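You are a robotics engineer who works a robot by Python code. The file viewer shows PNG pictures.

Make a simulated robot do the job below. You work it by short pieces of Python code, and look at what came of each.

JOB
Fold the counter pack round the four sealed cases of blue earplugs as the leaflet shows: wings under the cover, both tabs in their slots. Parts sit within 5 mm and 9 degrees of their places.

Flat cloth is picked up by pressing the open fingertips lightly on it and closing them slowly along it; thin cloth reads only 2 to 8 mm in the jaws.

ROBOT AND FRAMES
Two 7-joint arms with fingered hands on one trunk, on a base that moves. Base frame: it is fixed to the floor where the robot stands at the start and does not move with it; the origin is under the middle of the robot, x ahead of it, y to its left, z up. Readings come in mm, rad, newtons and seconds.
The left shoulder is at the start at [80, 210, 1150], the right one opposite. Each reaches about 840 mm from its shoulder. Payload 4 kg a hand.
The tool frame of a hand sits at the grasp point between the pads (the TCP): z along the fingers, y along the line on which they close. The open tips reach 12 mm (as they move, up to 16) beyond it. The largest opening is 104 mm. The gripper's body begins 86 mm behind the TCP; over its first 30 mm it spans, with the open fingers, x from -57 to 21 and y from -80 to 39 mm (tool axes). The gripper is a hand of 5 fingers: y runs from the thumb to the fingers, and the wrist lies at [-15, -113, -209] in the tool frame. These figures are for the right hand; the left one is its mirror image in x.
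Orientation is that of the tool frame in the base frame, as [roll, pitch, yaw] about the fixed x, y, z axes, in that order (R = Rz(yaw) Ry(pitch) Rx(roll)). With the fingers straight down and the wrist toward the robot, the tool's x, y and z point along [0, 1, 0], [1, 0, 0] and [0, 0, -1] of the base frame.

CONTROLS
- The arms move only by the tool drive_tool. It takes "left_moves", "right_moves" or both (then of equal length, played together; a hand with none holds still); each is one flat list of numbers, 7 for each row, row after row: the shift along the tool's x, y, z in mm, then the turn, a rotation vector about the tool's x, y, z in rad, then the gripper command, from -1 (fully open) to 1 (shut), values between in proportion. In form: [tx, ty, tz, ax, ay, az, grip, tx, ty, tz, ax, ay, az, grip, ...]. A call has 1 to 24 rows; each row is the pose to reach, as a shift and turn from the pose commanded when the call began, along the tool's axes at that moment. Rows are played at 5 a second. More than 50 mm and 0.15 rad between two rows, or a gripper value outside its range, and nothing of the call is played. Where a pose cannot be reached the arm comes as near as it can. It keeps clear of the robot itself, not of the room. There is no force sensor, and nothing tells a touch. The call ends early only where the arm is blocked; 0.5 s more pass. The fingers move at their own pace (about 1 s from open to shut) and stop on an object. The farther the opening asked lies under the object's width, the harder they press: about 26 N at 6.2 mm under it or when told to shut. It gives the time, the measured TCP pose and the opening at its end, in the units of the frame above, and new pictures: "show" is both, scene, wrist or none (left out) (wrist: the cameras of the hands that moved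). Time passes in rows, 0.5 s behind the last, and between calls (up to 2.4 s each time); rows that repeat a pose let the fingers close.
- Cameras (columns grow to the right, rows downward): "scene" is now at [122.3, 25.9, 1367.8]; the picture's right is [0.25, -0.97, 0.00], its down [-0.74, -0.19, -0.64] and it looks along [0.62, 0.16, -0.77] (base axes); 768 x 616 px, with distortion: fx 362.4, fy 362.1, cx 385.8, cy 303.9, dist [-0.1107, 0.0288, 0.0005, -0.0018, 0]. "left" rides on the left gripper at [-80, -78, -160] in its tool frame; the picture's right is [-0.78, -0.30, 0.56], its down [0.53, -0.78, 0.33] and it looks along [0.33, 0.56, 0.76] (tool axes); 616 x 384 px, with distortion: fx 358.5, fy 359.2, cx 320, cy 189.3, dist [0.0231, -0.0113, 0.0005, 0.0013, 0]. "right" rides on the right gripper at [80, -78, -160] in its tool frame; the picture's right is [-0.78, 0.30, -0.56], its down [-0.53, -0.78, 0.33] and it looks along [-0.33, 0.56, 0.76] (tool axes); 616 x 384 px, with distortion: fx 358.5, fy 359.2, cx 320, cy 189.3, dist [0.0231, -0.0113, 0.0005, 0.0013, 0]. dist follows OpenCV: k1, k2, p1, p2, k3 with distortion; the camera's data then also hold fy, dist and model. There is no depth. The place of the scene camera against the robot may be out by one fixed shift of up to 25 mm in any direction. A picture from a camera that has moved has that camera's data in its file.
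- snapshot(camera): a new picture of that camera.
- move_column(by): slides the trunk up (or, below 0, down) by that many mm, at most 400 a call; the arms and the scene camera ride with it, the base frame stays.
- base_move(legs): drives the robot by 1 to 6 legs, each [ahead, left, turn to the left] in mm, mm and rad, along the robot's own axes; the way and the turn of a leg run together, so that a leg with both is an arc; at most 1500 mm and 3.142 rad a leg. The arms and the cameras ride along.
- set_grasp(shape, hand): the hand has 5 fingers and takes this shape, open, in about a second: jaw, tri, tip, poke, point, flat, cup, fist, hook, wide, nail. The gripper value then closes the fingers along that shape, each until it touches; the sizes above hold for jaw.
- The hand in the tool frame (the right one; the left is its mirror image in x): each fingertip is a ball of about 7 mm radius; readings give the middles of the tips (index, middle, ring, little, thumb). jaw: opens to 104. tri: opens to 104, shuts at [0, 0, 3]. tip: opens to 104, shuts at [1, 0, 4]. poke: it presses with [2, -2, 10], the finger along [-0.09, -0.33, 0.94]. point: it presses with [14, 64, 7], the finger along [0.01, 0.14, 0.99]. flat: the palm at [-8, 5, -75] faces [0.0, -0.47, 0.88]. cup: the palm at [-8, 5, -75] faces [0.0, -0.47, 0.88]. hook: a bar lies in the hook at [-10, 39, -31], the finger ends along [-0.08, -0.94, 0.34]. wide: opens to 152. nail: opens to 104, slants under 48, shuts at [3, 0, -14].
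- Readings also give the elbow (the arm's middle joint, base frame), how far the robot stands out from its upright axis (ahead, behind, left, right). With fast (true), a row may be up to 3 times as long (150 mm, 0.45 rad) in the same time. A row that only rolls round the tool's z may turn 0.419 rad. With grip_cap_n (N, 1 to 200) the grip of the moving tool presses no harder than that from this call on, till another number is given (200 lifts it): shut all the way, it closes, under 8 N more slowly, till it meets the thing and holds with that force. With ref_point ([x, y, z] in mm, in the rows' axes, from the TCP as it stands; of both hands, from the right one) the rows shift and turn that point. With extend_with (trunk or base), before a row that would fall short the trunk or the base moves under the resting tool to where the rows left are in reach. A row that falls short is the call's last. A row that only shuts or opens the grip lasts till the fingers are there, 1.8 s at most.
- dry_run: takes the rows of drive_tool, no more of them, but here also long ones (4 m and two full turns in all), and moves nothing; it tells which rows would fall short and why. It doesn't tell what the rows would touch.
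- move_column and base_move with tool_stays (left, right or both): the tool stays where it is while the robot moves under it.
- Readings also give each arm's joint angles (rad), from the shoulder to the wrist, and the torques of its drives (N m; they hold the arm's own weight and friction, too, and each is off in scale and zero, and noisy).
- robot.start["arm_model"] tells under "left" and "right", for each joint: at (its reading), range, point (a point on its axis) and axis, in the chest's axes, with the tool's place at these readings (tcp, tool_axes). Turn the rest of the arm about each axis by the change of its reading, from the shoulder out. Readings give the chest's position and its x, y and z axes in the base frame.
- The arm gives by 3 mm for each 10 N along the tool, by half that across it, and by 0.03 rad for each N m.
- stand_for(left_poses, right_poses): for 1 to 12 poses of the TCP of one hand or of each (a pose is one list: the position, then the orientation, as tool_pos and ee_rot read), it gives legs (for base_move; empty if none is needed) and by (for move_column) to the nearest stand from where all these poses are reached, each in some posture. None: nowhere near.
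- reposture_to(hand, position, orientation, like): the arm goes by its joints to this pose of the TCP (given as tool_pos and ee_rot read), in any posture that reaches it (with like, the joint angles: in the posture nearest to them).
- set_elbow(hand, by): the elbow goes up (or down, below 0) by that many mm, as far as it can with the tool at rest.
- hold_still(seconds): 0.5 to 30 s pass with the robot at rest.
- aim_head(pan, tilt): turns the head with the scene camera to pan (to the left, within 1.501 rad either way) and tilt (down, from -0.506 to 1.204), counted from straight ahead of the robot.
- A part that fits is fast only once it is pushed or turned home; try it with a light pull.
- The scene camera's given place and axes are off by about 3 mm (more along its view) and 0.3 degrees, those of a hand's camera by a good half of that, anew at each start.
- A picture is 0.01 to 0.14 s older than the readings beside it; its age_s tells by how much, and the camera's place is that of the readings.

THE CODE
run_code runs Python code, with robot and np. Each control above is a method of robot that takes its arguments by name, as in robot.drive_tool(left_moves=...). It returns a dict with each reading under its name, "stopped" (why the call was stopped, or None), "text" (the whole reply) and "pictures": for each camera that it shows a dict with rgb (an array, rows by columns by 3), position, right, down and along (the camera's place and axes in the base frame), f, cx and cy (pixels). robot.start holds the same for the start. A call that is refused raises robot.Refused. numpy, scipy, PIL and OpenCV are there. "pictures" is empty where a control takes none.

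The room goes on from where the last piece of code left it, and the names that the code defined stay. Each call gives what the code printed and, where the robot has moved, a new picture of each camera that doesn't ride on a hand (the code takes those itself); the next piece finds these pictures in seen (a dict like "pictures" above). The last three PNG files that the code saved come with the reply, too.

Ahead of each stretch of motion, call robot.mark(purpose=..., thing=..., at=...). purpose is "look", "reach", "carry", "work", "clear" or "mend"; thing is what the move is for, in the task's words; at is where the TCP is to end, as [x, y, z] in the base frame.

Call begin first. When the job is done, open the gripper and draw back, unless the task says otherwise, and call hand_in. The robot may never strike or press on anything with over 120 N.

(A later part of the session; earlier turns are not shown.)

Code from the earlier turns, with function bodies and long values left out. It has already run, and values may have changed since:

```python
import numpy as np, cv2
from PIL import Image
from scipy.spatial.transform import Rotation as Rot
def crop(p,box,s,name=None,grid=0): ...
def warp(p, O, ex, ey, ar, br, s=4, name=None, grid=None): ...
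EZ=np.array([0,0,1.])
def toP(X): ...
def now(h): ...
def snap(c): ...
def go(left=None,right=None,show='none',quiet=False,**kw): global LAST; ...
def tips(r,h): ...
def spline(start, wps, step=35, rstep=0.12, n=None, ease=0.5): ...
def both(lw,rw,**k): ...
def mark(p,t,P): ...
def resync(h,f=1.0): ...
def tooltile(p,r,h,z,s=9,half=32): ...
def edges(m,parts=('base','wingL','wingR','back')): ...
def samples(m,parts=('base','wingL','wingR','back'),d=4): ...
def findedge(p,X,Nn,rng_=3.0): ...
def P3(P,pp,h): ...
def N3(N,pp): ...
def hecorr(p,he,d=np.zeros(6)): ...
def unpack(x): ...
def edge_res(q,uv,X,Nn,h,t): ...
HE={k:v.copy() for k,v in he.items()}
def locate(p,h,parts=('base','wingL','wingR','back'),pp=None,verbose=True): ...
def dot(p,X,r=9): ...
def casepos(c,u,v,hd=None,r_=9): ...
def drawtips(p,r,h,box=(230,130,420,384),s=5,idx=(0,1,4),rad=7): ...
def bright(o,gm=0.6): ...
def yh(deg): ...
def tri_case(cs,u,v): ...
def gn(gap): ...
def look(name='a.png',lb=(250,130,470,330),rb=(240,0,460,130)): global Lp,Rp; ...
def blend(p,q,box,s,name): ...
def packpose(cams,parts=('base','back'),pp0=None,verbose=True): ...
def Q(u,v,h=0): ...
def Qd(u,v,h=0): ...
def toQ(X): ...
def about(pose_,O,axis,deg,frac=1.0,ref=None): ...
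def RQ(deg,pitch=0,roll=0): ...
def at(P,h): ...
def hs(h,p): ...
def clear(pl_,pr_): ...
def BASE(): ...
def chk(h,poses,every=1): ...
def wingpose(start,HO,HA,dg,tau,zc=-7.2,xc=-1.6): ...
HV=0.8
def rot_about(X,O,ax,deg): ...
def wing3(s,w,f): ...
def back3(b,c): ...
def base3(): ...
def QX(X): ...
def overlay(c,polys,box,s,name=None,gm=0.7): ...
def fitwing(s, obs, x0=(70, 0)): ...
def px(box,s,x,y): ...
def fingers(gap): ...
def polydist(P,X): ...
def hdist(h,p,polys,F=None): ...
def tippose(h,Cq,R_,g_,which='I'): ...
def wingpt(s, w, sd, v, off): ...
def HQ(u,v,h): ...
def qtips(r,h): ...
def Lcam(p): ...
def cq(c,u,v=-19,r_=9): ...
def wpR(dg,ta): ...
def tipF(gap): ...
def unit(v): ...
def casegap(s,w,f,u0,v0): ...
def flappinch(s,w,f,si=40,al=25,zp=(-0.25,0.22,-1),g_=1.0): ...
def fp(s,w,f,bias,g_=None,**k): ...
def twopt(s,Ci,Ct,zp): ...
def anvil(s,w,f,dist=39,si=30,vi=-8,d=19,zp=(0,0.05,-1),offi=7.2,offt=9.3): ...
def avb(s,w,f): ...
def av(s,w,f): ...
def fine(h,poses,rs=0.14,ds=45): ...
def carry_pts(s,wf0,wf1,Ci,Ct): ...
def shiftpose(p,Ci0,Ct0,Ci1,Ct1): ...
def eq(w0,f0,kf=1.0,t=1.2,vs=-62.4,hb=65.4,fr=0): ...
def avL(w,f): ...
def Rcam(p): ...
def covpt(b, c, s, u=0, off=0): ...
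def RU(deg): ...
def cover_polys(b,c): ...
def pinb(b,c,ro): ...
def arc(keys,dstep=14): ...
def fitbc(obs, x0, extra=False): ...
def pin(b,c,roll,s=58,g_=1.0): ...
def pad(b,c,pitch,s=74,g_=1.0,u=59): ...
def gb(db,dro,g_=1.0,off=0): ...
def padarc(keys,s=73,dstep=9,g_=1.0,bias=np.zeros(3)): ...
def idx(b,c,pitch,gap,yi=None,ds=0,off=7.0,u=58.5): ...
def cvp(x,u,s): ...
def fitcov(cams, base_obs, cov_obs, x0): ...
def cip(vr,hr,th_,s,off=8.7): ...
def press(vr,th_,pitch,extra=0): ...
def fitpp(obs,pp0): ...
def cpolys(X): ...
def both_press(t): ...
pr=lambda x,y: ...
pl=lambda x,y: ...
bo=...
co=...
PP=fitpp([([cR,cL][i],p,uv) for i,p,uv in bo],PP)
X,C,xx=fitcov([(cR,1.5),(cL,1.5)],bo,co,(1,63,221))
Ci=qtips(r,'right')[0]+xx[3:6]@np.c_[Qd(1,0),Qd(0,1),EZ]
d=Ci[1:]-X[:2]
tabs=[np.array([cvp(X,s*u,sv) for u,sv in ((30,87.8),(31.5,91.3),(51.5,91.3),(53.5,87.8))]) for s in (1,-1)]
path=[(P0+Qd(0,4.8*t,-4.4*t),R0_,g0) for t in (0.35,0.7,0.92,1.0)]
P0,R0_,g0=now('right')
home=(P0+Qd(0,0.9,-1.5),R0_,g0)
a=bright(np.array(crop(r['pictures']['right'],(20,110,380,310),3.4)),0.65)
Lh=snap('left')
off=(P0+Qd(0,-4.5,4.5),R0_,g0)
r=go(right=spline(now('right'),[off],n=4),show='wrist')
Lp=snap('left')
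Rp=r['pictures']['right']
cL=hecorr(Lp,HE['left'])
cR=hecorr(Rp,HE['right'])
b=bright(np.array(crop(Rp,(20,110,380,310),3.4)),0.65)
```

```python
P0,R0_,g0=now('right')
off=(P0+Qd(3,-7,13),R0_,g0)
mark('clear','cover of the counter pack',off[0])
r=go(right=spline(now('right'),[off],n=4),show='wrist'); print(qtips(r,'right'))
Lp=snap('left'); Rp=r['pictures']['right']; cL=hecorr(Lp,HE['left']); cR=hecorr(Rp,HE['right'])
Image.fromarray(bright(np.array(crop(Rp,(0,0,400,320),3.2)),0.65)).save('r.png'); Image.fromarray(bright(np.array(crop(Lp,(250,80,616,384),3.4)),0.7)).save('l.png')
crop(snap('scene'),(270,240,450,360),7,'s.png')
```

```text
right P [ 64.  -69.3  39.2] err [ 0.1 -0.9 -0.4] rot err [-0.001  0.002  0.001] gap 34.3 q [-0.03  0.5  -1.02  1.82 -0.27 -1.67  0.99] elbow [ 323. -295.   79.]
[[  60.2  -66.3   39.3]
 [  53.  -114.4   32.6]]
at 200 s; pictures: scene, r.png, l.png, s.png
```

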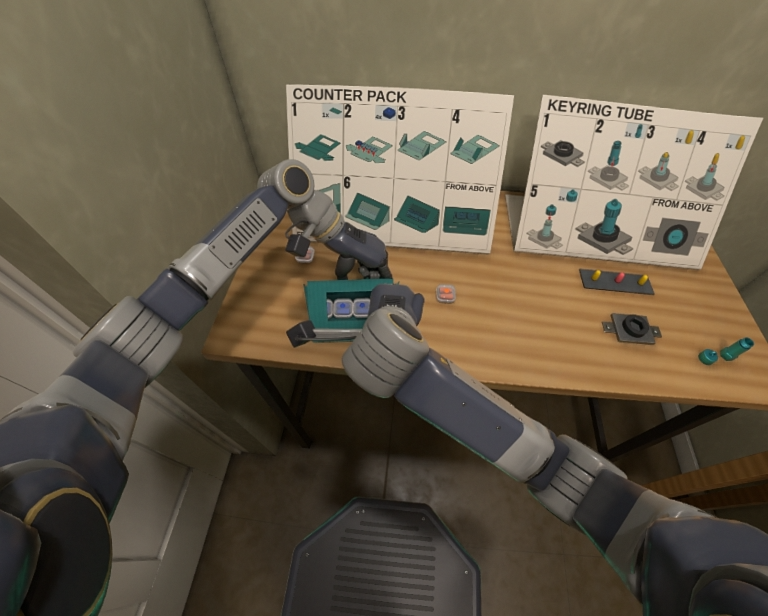

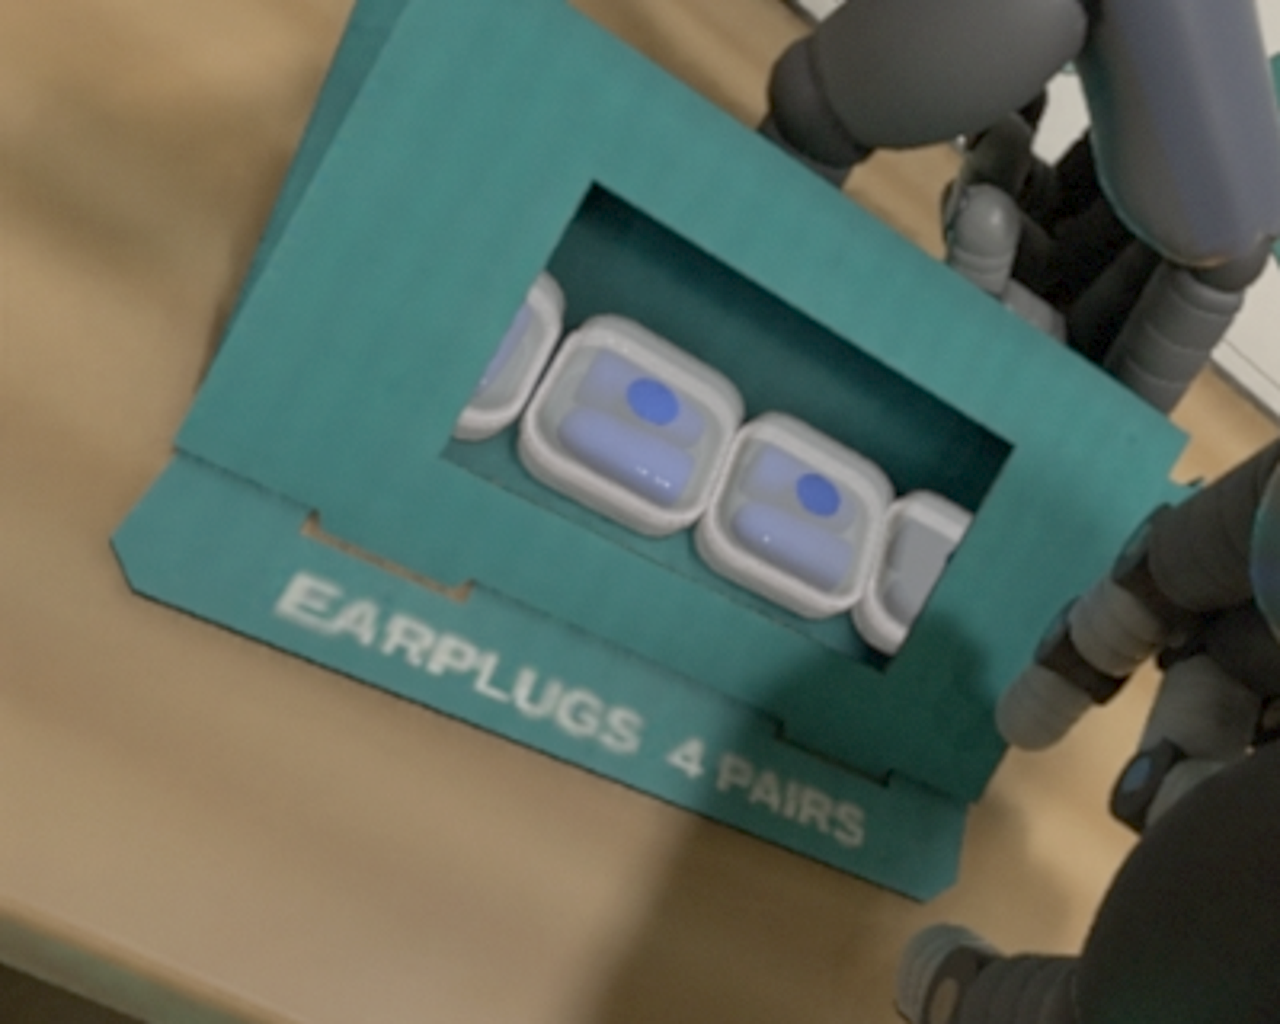

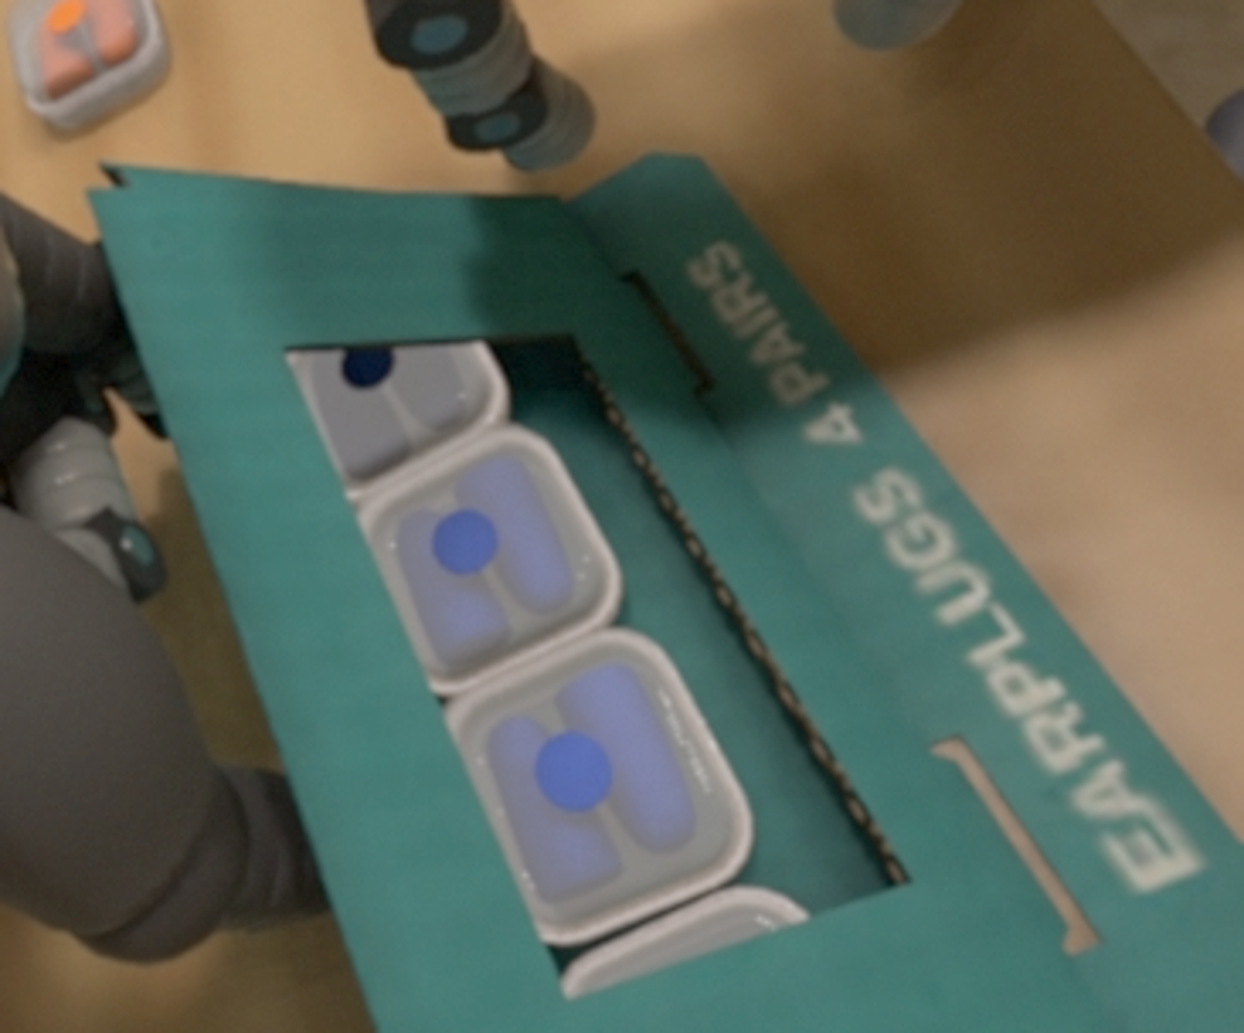

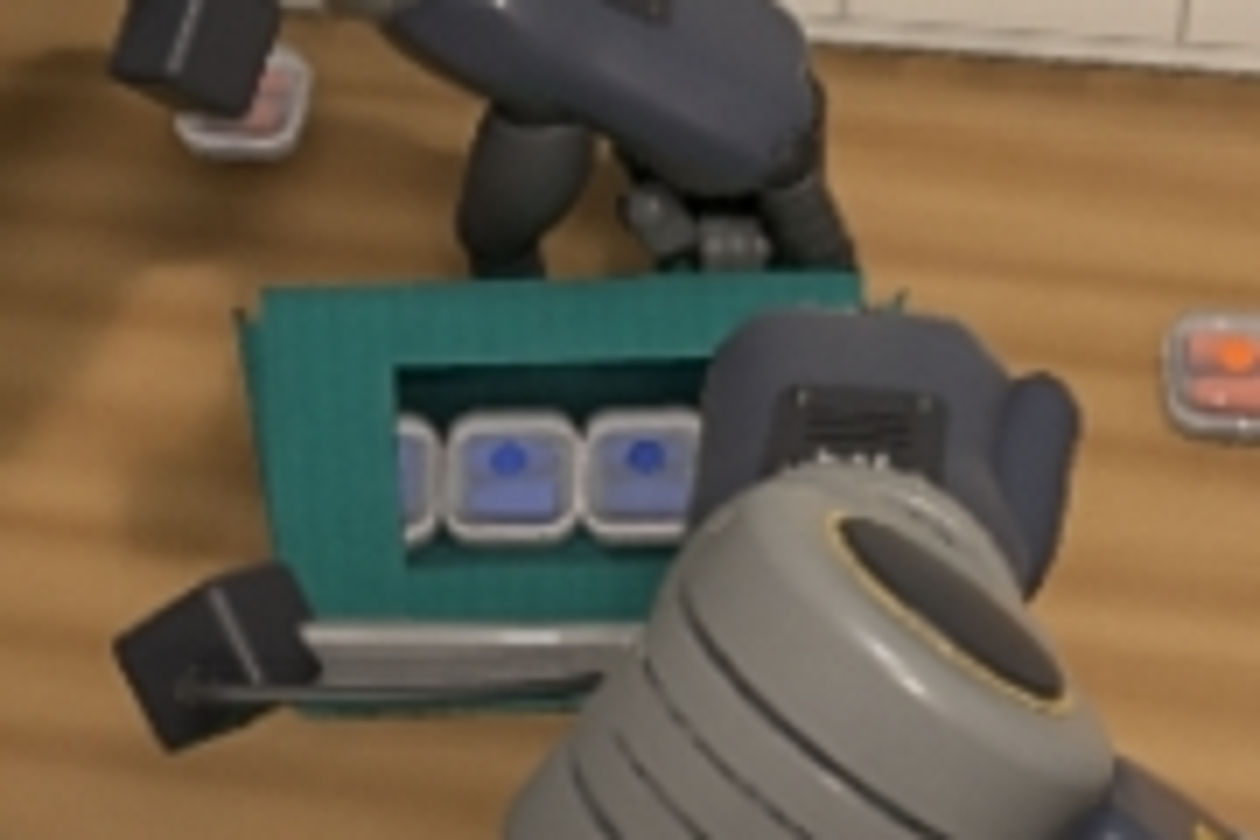

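```python
pr=lambda x,y:px((0,0),3.2,x,y); pl=lambda x,y:px((250,80),3.4,x,y)
bo=[(0,(-74,-78.6),pr(110,541)),(0,(-68,-84.6),pr(132,588)),(0,(68,-84.6),pr(922,899)),(0,(74,-78.6),pr(954,883)),(1,(68,-84.6),pl(699,157)),(1,(74,-78.6),pl(652,151)),(1,(-29.1,-65.5),pl(959,735)),(1,(-54.8,-65.5),pl(1101,943)),(0,(-54.8,-65.5),pr(302,530)),(0,(-29.1,-65.5),pr(462,603))]
co=[(0,(-75,87.8),pr(175,445)),(0,(75,87.8),pr(976,801)),(0,(-42.9,19.3),pr(593,179)),(0,(42.9,19.3),pr(1016,446)),(0,(-42.9,70.8),pr(440,455)),(0,(42.9,70.8),pr(886,674)),(0,(75,0),pr(1190,435)),
    (1,(75,0),pl(88,191)),(1,(42.9,19.3),pl(284,349)),(1,(42.9,70.8),pl(574,333)),(1,(-42.9,70.8),pl(912,883)),(1,(-42.9,19.3),pl(569,998))]
PP=fitpp([([cR,cL][i],p,uv) for i,p,uv in bo],PP); UA=Qd(1,0)
X,C,xx=fitcov([(cR,1.5),(cL,1.5)],bo,co,(1,63,224))
print('b',np.degrees(np.arctan2(X[1],X[0]-HV)),'tab',cvp(X,0,91.3))
print('right wing',fitwing(1,[(C[1],'W',1,pl(101,163)),(C[0],'W',1,pr(1203,478))],(75,90)))
print('left wing',fitwing(-1,[(C[0],'F',(0,3),pr(358,0)),(C[0],'F',(0,3),pr(280,200))],(80,90)))
print([cq(C[0],u,v) for u,v in ((-17,-18),(18,-18))],[cq(C[1],u,v) for u,v in ((-17,-18),(18,-18))])
```

```text
pp [-4.7 10.3] 7.59 [ 0.2  1.3  0.5  2.8  1.8  3.6  1.2  2.7 -0.1  2.2 -0.9  2.4 -1.8  4.1
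 -2.   4.2 -0.6  2.9  0.8  2.5]
ridge v,h,theta [-1.000e-01  6.380e+01  2.253e+02] cam d [array([ 0.6, -1.5,  1. ]), array([-0.7,  1.6,  1.2])] res [ 0.7 -1.2  0.9  0.1  0.8  0.5  0.1 -0.3  0.9  0.2  0.1  0.6  0.2  0.2
  0.1 -0.8 -0.7  0.5  0.5  0.  -1.4  0.6 -0.7  1.9  0.1 -1.   0.2 -0.9
 -0.  -0.1 -0.5 -0.5 -0.3  1.3  1.5 -0.7 -0.9 -0.3 -1.   0.2  0.1 -0.1
 -0.6  0.8]
b 90.84040001538251 tab [  0.         -64.39214368  -1.08015864]
right wing (array([79., 90.]), array([-0.9,  0.8,  0.1,  0.6]))
left wing (array([82.3, 93.7]), array([ 0.2, -0.3]))
[array([-16.7, -20.7]), array([ 18.6, -21.2])] [array([-16.9, -20.5]), array([ 18.5, -21. ])]
at 200 s; pictures: none, as the robot has not moved
```

```python
Sp=snap('scene')
ims=[warp(c,Q(0,0,17.5),Qd(1,0),Qd(0,1),(-75,75),(-48,5),7,grid=5) for c in C]
Image.fromarray(bright(np.vstack(ims),0.7)).save('w.png')
```

```text
at 200 s; pictures: w.png
```

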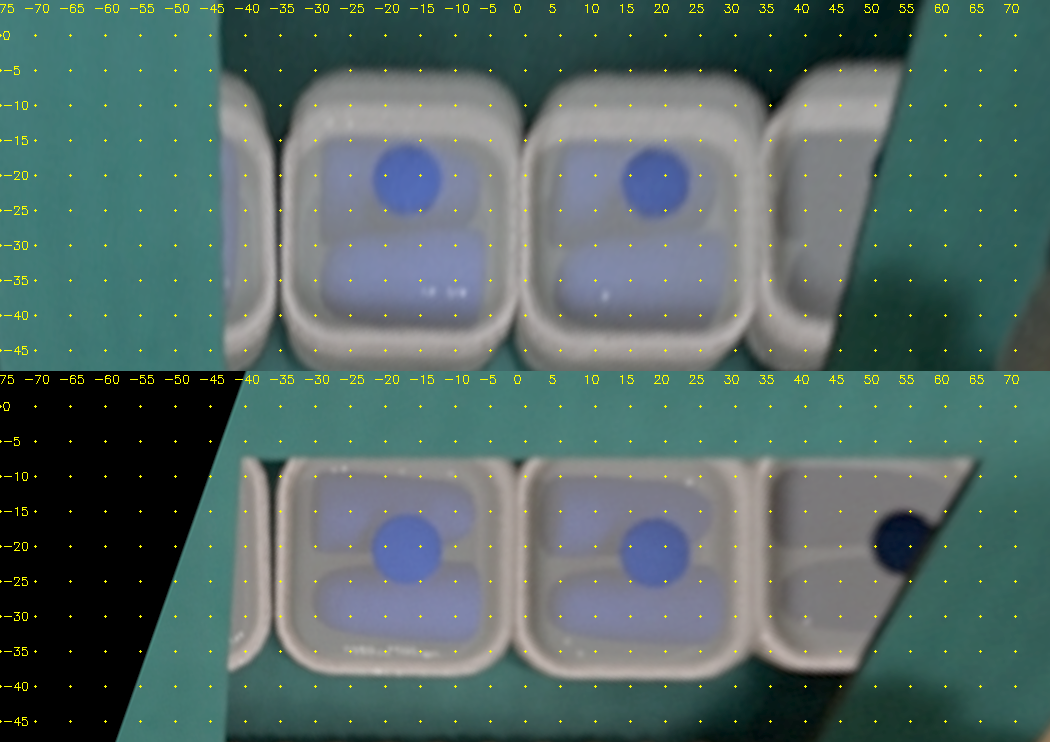

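```python
VA=Qd(0,1)
def RV(deg): return Rot.from_rotvec(VA*np.radians(deg)).as_matrix()
def wp(s,w,out=0,yaw=12,lean=28,h=31,v=-14):
    R_=RV(s*lean)@RQ(s*yaw); c=wingpt(s,w,h,v,8.3+out)
    return (QX(c)[0]-R_@np.array([s*0.8,3.0,3.7]),R_,1.0)
def PKf(wl,wr): return list(cpolys(X).values())+list(wing3(-1,wl,92))+list(wing3(1,wr,92))
for s,hn in ((1,'right'),(-1,'left')):
    for w in (80,90,97):
        p=wp(s,w); print(hn,w,toQ(p[0]).round(1),hdist(hn,p,[cpolys(X)['cover']],tipF(0)),hdist(hn,p,[wing3(s,w,92)[0]],tipF(0)))
print(clear(wp(-1,95),wp(1,95)))
preL=wp(-1,82,9); preR=wp(1,79,9)
PL,RL,gL=now('left')
lw=[(PL+Qd(-3,14,10),RL,gL),(Q(-25,38,45),RV(-5)@RU(-6)@RQ(-72),gn(30)),(Q(-88,26,50),RV(-18)@RQ(-38),gn(8)),(Q(-104,-4,40),RV(-26)@RQ(-18),1.0),preL]
rw=[(Q(85,-68,46),RV(10)@RU(3)@RQ(0),gn(20)),(Q(103,-36,40),RV(24)@RQ(9),1.0),preR]
lp,rp=both(lw,rw,step=26,ease=0.6); print(len(lp),len(rp))
for a,b in zip(lp,rp):
    S_,rr=hs('left',a); Pw=toP(S_); S2,r2=hs('right',b); P2=toP(S2)
    print(toQ(a[0]).round(),toQ(b[0]).round(),clear(a,b)[0],min(hdist('left',a,PKf(82,79),tipF((1-a[2])*52)).values()),min(hdist('right',b,PKf(82,79),tipF((1-b[2])*52)).values()),'wall',round((Pw[:,0]-rr).min()+318),'or',round((np.linalg.norm(Pw-[-125,110,9],axis=1)-rr).min()-25),round((np.linalg.norm(P2-[168,43,9],axis=1)-r2).min()-25),'tab',round((Pw[:,2]-rr).min()),round((P2[:,2]-r2).min()))
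chk('left',lp,4); chk('right',rp,6)
```

```text
right 80 [ 90.8 -16.8  31.7] {'I': 14, 'T': 10, 'M': 30, 'R': 47, 'L': 63, 'B': 47} {'I': 1, 'T': 3, 'M': 21, 'R': 37, 'L': 54, 'B': 43}
right 90 [ 85.6 -16.8  33.6] {'I': 9, 'T': 4, 'M': 25, 'R': 41, 'L': 58, 'B': 44} {'I': 1, 'T': 3, 'M': 26, 'R': 42, 'L': 59, 'B': 48}
right 97 [ 81.7 -16.8  34.4] {'I': 5, 'T': 1, 'M': 21, 'R': 38, 'L': 54, 'B': 41} {'I': 1, 'T': 3, 'M': 29, 'R': 45, 'L': 62, 'B': 51}
left 80 [-90.8 -16.8  31.7] {'I': 14, 'T': 10, 'M': 30, 'R': 47, 'L': 63, 'B': 47} {'I': 1, 'T': 3, 'M': 21, 'R': 37, 'L': 54, 'B': 43}
left 90 [-85.6 -16.8  33.6] {'I': 9, 'T': 4, 'M': 25, 'R': 41, 'L': 58, 'B': 44} {'I': 1, 'T': 3, 'M': 26, 'R': 42, 'L': 59, 'B': 48}
left 97 [-81.7 -16.8  34.4] {'I': 5, 'T': 1, 'M': 21, 'R': 38, 'L': 54, 'B': 41} {'I': 1, 'T': 3, 'M': 29, 'R': 45, 'L': 62, 'B': 51}
(153, (0, 0))
15 15
[24. 21. 22.] [ 61. -86.  41.] 48 12 20 wall 160 or 89 103 tab 49 61
[16. 27. 29.] [ 65. -84.  42.] 54 18 20 wall 152 or 84 98 tab 56 64
[ 3. 32. 36.] [ 69. -81.  43.] 61 20 20 wall 134 or 81 93 tab 63 66
[-13.  36.  42.] [ 75. -78.  45.] 76 21 19 wall 113 or 80 87 tab 68 68
[-28.  38.  45.] [ 80. -74.  46.] 92 19 18 wall 95 or 78 80 tab 70 70
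[-43.  39.  47.] [ 84. -69.  46.] 109 17 17 wall 77 or 67 73 tab 70 71
[-59.  39.  48.] [ 88. -63.  46.] 125 15 16 wall 59 or 59 66 tab 69 70
[-73.  36.  49.] [ 91. -58.  45.] 139 15 15 wall 45 or 57 59 tab 68 69
[-84.  31.  50.] [ 95. -52.  44.] 151 15 13 wall 37 or 57 52 tab 67 68
[-90.  23.  50.] [ 98. -46.  43.] 160 12 13 wall 37 or 61 45 tab 66 65
[-95.  14.  48.] [101. -40.  41.] 170 10 12 wall 36 or 65 38 tab 63 61
[-100.    5.   44.] [103. -35.  40.] 182 11 13 wall 34 or 68 32 tab 60 58
[-103.   -3.   41.] [103. -28.  36.] 189 13 12 wall 34 or 68 25 tab 57 54
[-103.  -10.   36.] [101. -21.  32.] 189 13 11 wall 38 or 68 20 tab 53 50
[-99. -17.  31.] [100. -17.  30.] 186 10 10 wall 45 or 69 16 tab 48 47
[24. 21. 22.] z [ 0.02 -0.16 -0.99] q [ 0.44  1.04 -1.07  1.    1.49 -1.45 -1.02] e 0.0 elb [-232. -200.  189.] clear (50, (9, 10))
[-28.  38.  45.] z [ 0.11 -0.09 -0.99] q [ 0.68  0.95 -1.03  1.25  1.37 -1.35 -0.75] e 0.0 elb [-271. -246.  167.] clear (87, (0, 0))
[-84.  31.  50.] z [ 0.29  0.02 -0.96] q [ 0.98  0.69 -0.99  1.55  1.14 -1.25 -0.41] e 0.0 elb [-269. -333.  110.] clear (71, (0, 0))
[-103.   -3.   41.] z [ 0.43  0.06 -0.9 ] q [ 1.16  0.41 -0.96  1.77  0.9  -1.28 -0.09] e 0.0 elb [-215. -393.   69.] clear (55, (0, 0))
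[-99. -17.  31.] z [ 0.47  0.06 -0.88] q [ 1.2   0.3  -0.97  1.83  0.8  -1.29 -0.  ] e 0.0 elb [-187. -409.   59.] clear (43, (0, 0))
[ 61. -86.  41.] z [-0.    0.13 -0.99] q [-0.01  0.49 -1.01  1.82 -0.24 -1.66  0.97] e 0.0 elb [ 327. -294.   78.] clear (37, (9, 10))
[ 88. -63.  46.] z [-0.21  0.02 -0.98] q [ 0.22  0.43 -0.89  1.86  0.12 -1.44  0.68] e 0.0 elb [ 352. -318.   71.] clear (23, (9, 10))
[103. -28.  36.] z [-0.43 -0.06 -0.9 ] q [ 0.37  0.42 -0.77  1.7   0.56 -1.19  0.32] e 0.0 elb [ 365. -329.   69.] clear (24, (10, 10))
[100. -17.  30.] z [-0.47 -0.06 -0.88] q [ 0.37  0.43 -0.76  1.63  0.63 -1.13  0.26] e 0.0 elb [ 365. -326.   70.] clear (21, (10, 10))
at 200 s; pictures: none, as the robot has not moved
```

```python
mark('reach','wings of the counter pack',wp(1,90)[0])
r=go(left=lp,right=rp,show='both',grip_cap_n=10); print(qtips(r,'left'),qtips(r,'right'))
Lp=r['pictures']['left']; Rp=r['pictures']['right']; cL=hecorr(Lp,HE['left']); cR=hecorr(Rp,HE['right'])
pol=base3()+[cpolys(X)['cover']]
overlay(cL,pol+[wing3(-1,82,92)[0]],(0,0,616,384),2,'l.png'); overlay(cR,pol+[wing3(1,79,92)[0]],(0,0,616,384),2,'r.png'); crop(r['pictures']['scene'],(270,240,450,360),7,'s.png');
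```

```text
left P [-99.4 -20.   30.1] err [ 0.9 -0.6 -0.8] rot err [ 0.003  0.005 -0.004] gap 0.1 q [ 1.27  0.37 -1.1   1.83  0.83 -1.24  0.06] elbow [-211. -416.   66.]
right P [95.5  7.1 29.2] err [-1.4  0.2 -0.6] rot err [-0.005  0.     0.004] gap 0.0 q [ 0.38  0.44 -0.76  1.63  0.63 -1.12  0.26] elbow [ 367. -331.   71.]
[[-95.1 -16.7  27.6]
 [-98.  -24.2  26. ]] [[ 94.3 -11.9  27.5]
 [ 98.9 -21.1  25.9]]
at 205 s; pictures: scene, l.png, r.png, s.png
```

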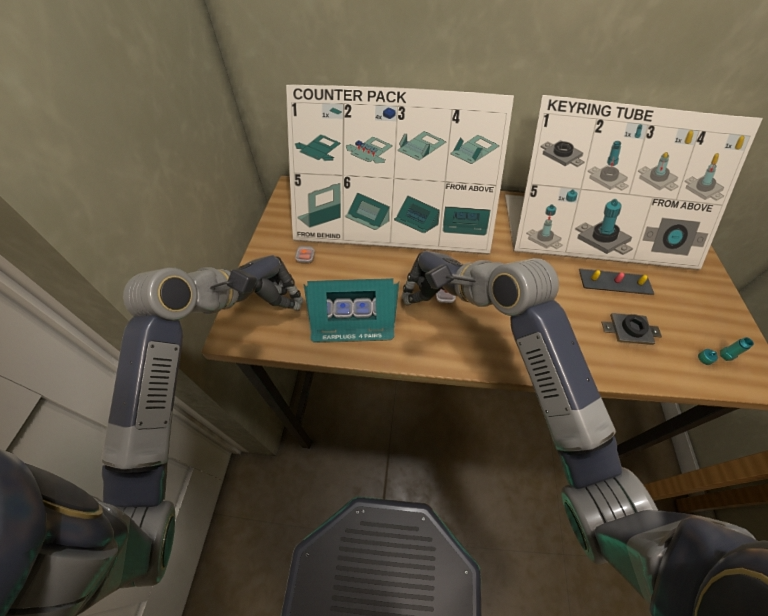

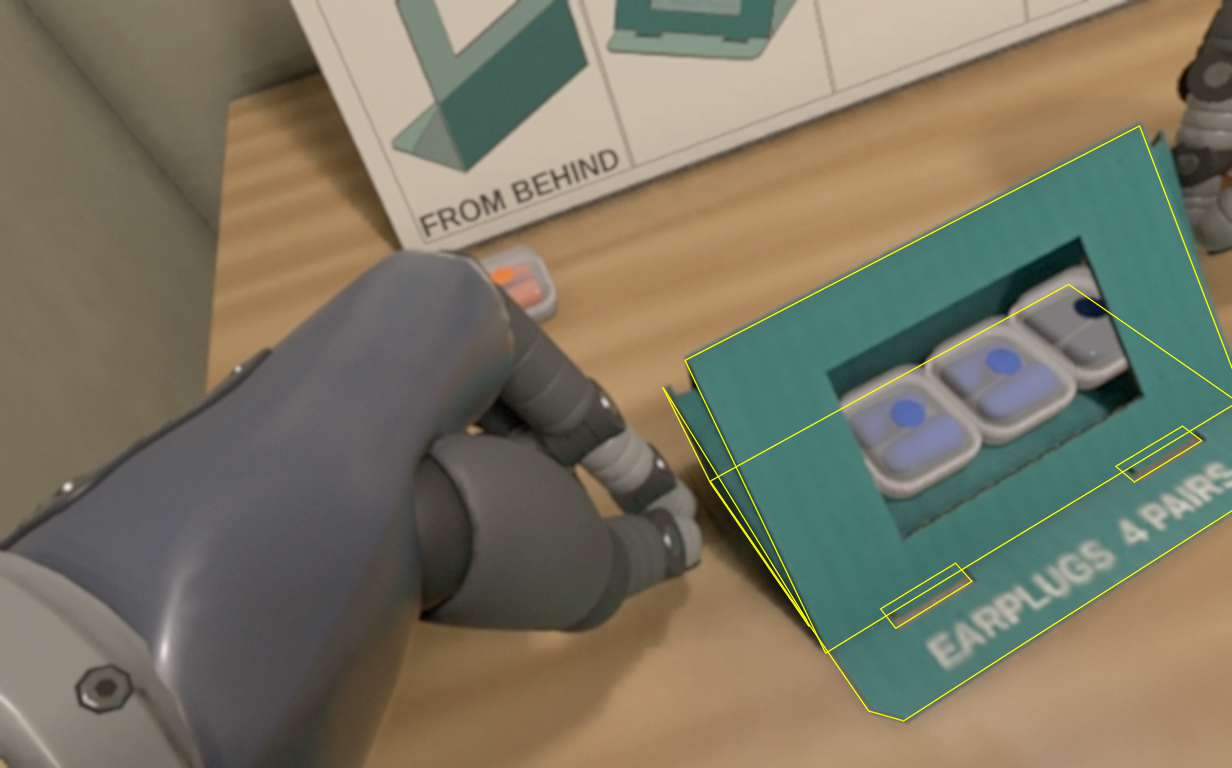

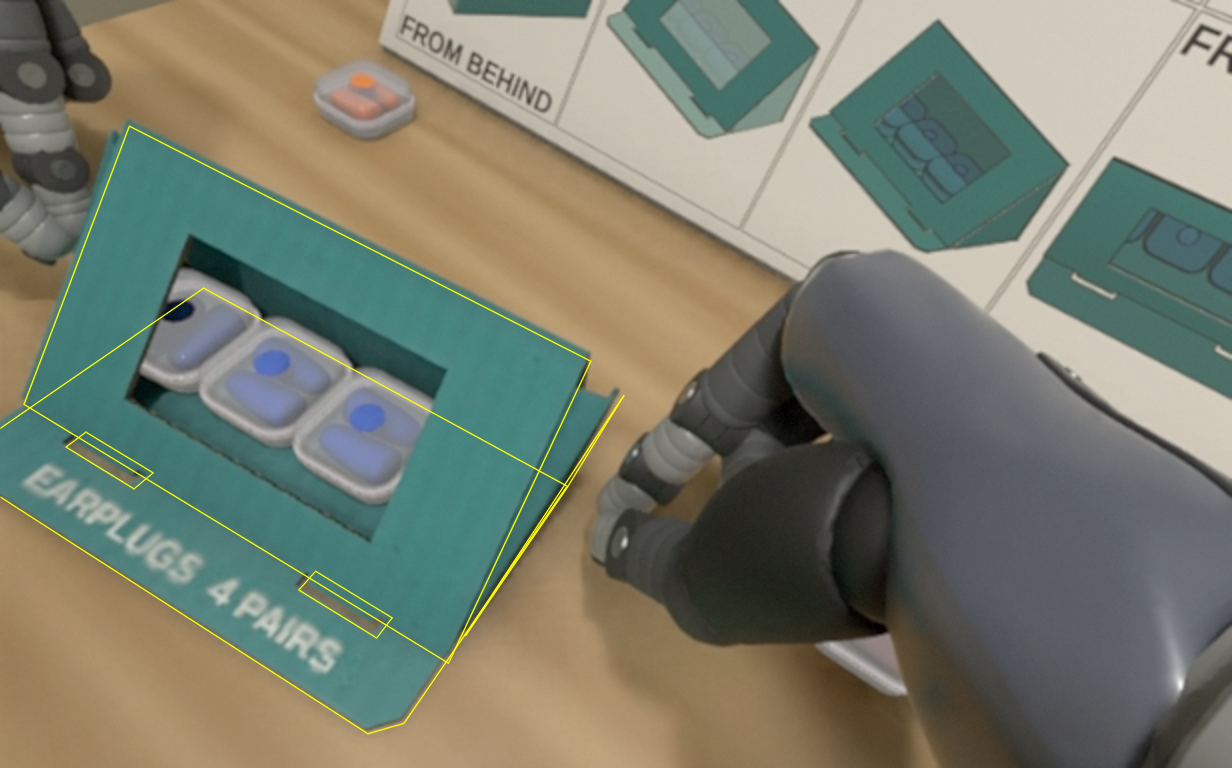

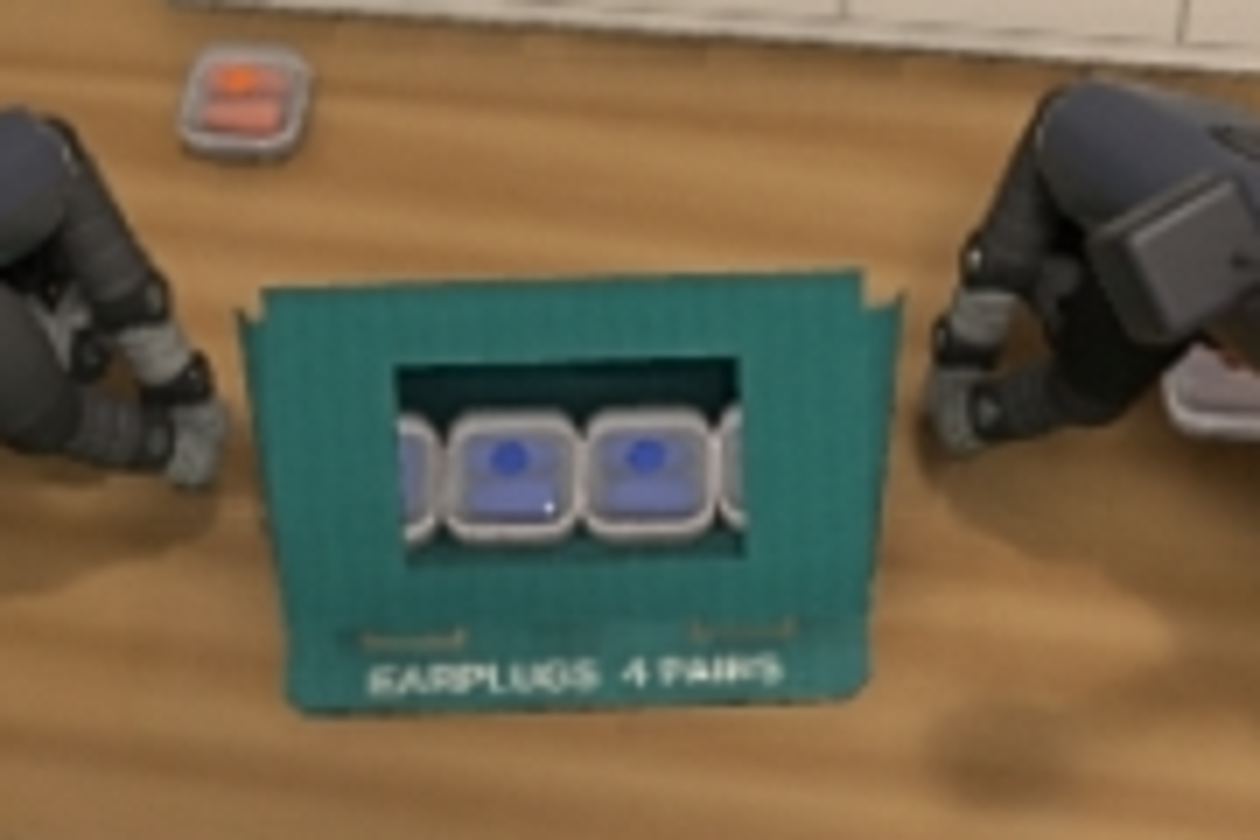

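```python
def wpb(s,w,out=0):
    p=wp(s,w,out); return (p[0]+(Qd(0,2.5,0.8) if s<0 else Qd(0.5,-1,0.6)),p[1],1.0)
lp=[wpb(-1,82,5),wpb(-1,82,0),wpb(-1,85),wpb(-1,88),wpb(-1,90.5),wpb(-1,92)]
rp=[wpb(1,79,5),wpb(1,79,0),wpb(1,83),wpb(1,87),wpb(1,90),wpb(1,92)]
mark('work','wings of the counter pack',rp[-1][0])
r=go(left=lp,right=rp,show='both'); print(qtips(r,'left'),qtips(r,'right'))
Lp=r['pictures']['left']; Rp=r['pictures']['right']; cL=hecorr(Lp,HE['left']); cR=hecorr(Rp,HE['right'])
crop(Lp,(280,40,616,384),3,'l.png'); crop(Rp,(0,40,360,384),3,'r.png'); crop(r['pictures']['scene'],(270,240,450,360),7,'s.png');
```

```text
left P [-87.3 -15.9  35.2] err [-0.7 -0.9  0.5] rot err [ 0.003  0.006 -0.004] gap 0.1 q [ 1.22  0.38 -1.1   1.83  0.8  -1.23  0.12] elbow [-212. -409.   68.]
right P [81.2  2.5 34.1] err [-0.7 -1.4 -0.4] rot err [-0.004 -0.002  0.002] gap 0.0 q [ 0.34  0.45 -0.77  1.64  0.6  -1.12  0.32] elbow [ 361. -322.   73.]
[[-81.5 -12.8  32.9]
 [-86.1 -22.6  30.4]] [[ 79.6 -14.6  32.4]
 [ 84.2 -23.9  30.8]]
at 208 s; pictures: scene, l.png, r.png, s.png
```

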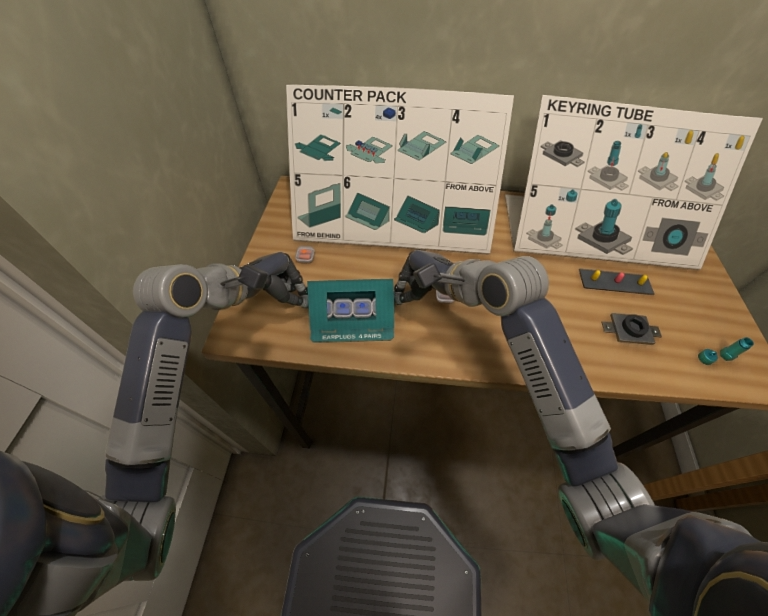

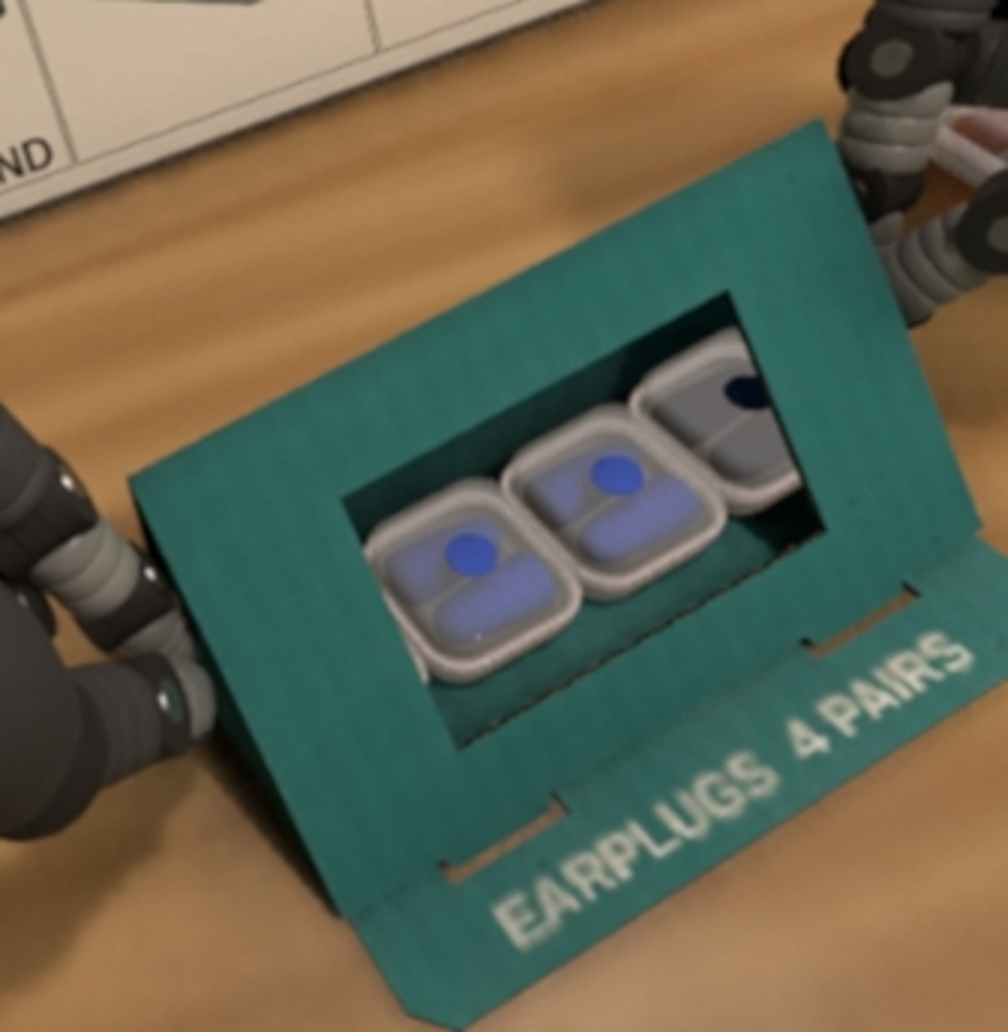

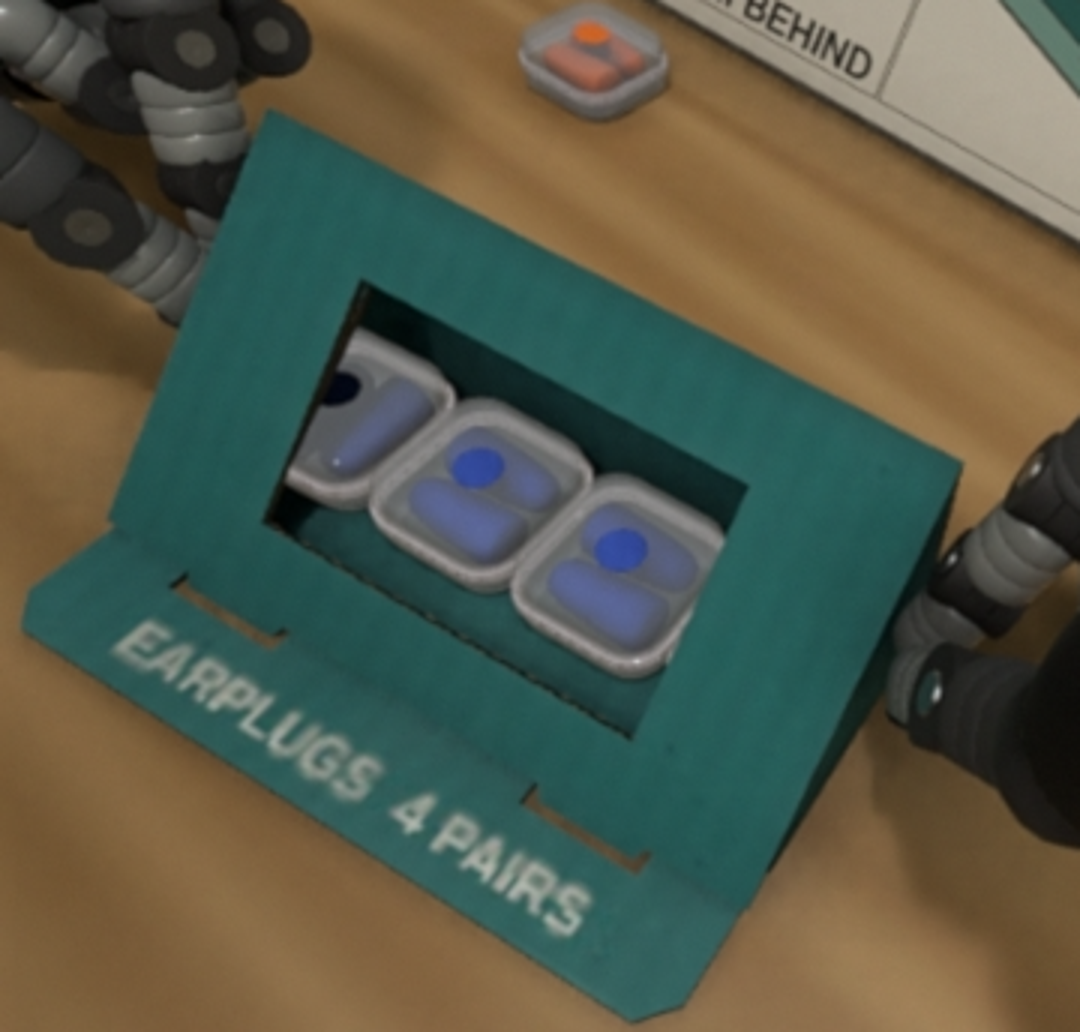

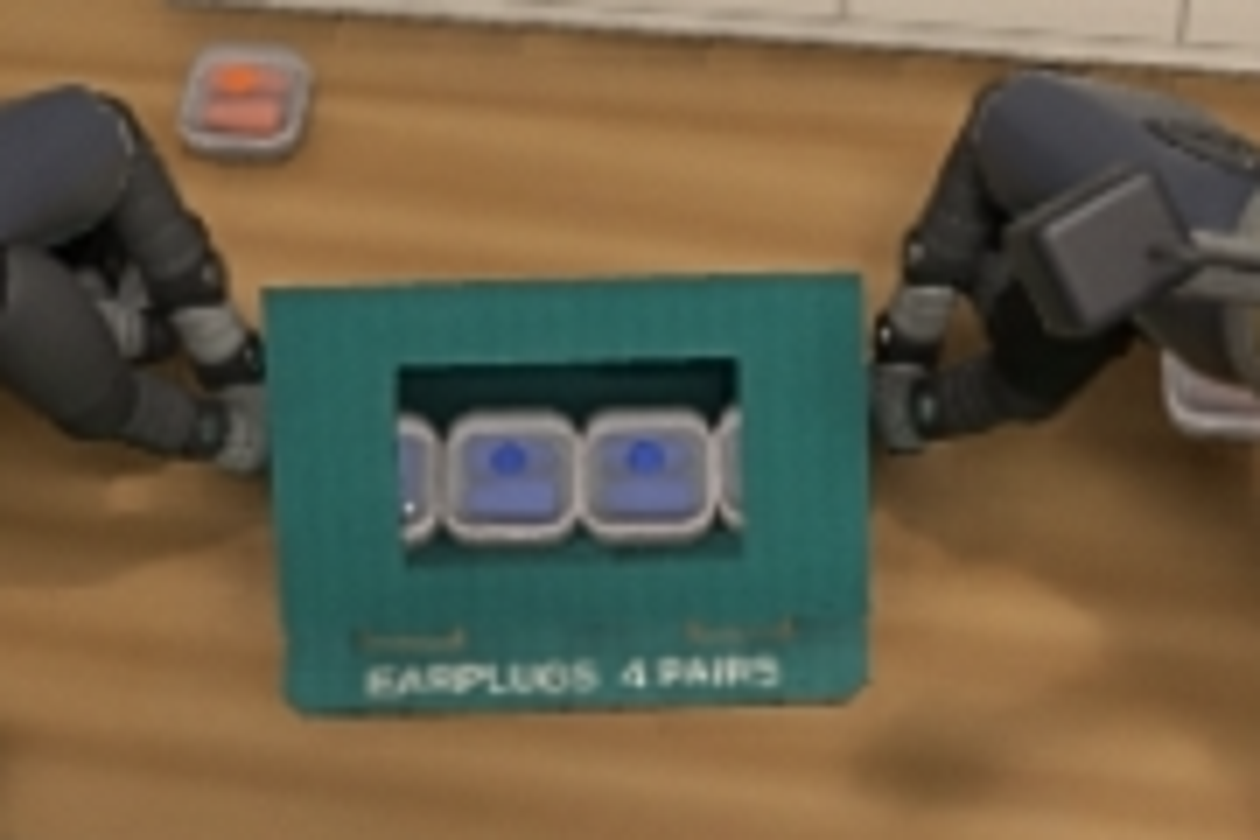

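```python
mark('work','wings of the counter pack',wpb(1,96)[0])
r=go(left=[wpb(-1,95.5)]*13,right=[wpb(1,96)]*13); print(qtips(r,'left'),qtips(r,'right'))
lp=[wpb(-1,93),wpb(-1,89),wpb(-1,85),wpb(-1,82,2),wpb(-1,82,8),wpb(-1,82,12)]
rp=[wpb(1,93),wpb(1,89),wpb(1,85),wpb(1,82,2),wpb(1,82,8),wpb(1,82,12)]
mark('clear','wings of the counter pack',rp[-1][0])
r=go(left=lp,right=rp,show='both'); print(qtips(r,'left'),qtips(r,'right'))
Lp=r['pictures']['left']; Rp=r['pictures']['right']; cL=hecorr(Lp,HE['left']); cR=hecorr(Rp,HE['right'])
crop(Lp,(280,40,616,384),3,'l.png'); crop(Rp,(0,40,360,384),3,'r.png'); crop(r['pictures']['scene'],(270,240,450,360),7,'s.png');
```

```text
left P [-84.5 -14.5  35.6] err [0.2 0.2 0.5] rot err [ 0.003  0.005 -0.004] gap 0.1 q [ 1.21  0.38 -1.1   1.84  0.79 -1.23  0.13] elbow [-212. -409.   68.]
right P [79.6  3.4 34.7] err [-0.1 -0.2 -0.2] rot err [-0.006 -0.     0.003] gap 0.0 q [ 0.33  0.45 -0.77  1.64  0.59 -1.12  0.32] elbow [ 362. -324.   71.]
[[-78.6 -11.8  33.3]
 [-83.1 -21.7  30.8]] [[ 78.2 -13.5  33. ]
 [ 82.8 -22.7  31.4]]
left P [-104.2  -17.6   32. ] err [-0.6 -0.3  0.7] rot err [ 0.003  0.005 -0.004] gap 0.1 q [ 1.25  0.38 -1.08  1.81  0.84 -1.24  0.06] elbow [-210. -412.   67.]
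right P [97.6  6.2 30.8] err [-1.4 -0.  -0.3] rot err [-0.006 -0.     0.003] gap 0.0 q [ 0.38  0.43 -0.75  1.64  0.63 -1.13  0.26] elbow [ 362. -330.   71.]
[[ -98.1  -10.8   30.1]
 [-102.6  -21.    27.2]] [[ 96.3 -13.1  29.1]
 [100.9 -22.3  27.5]]
at 214 s; pictures: scene, l.png, r.png, s.png
```

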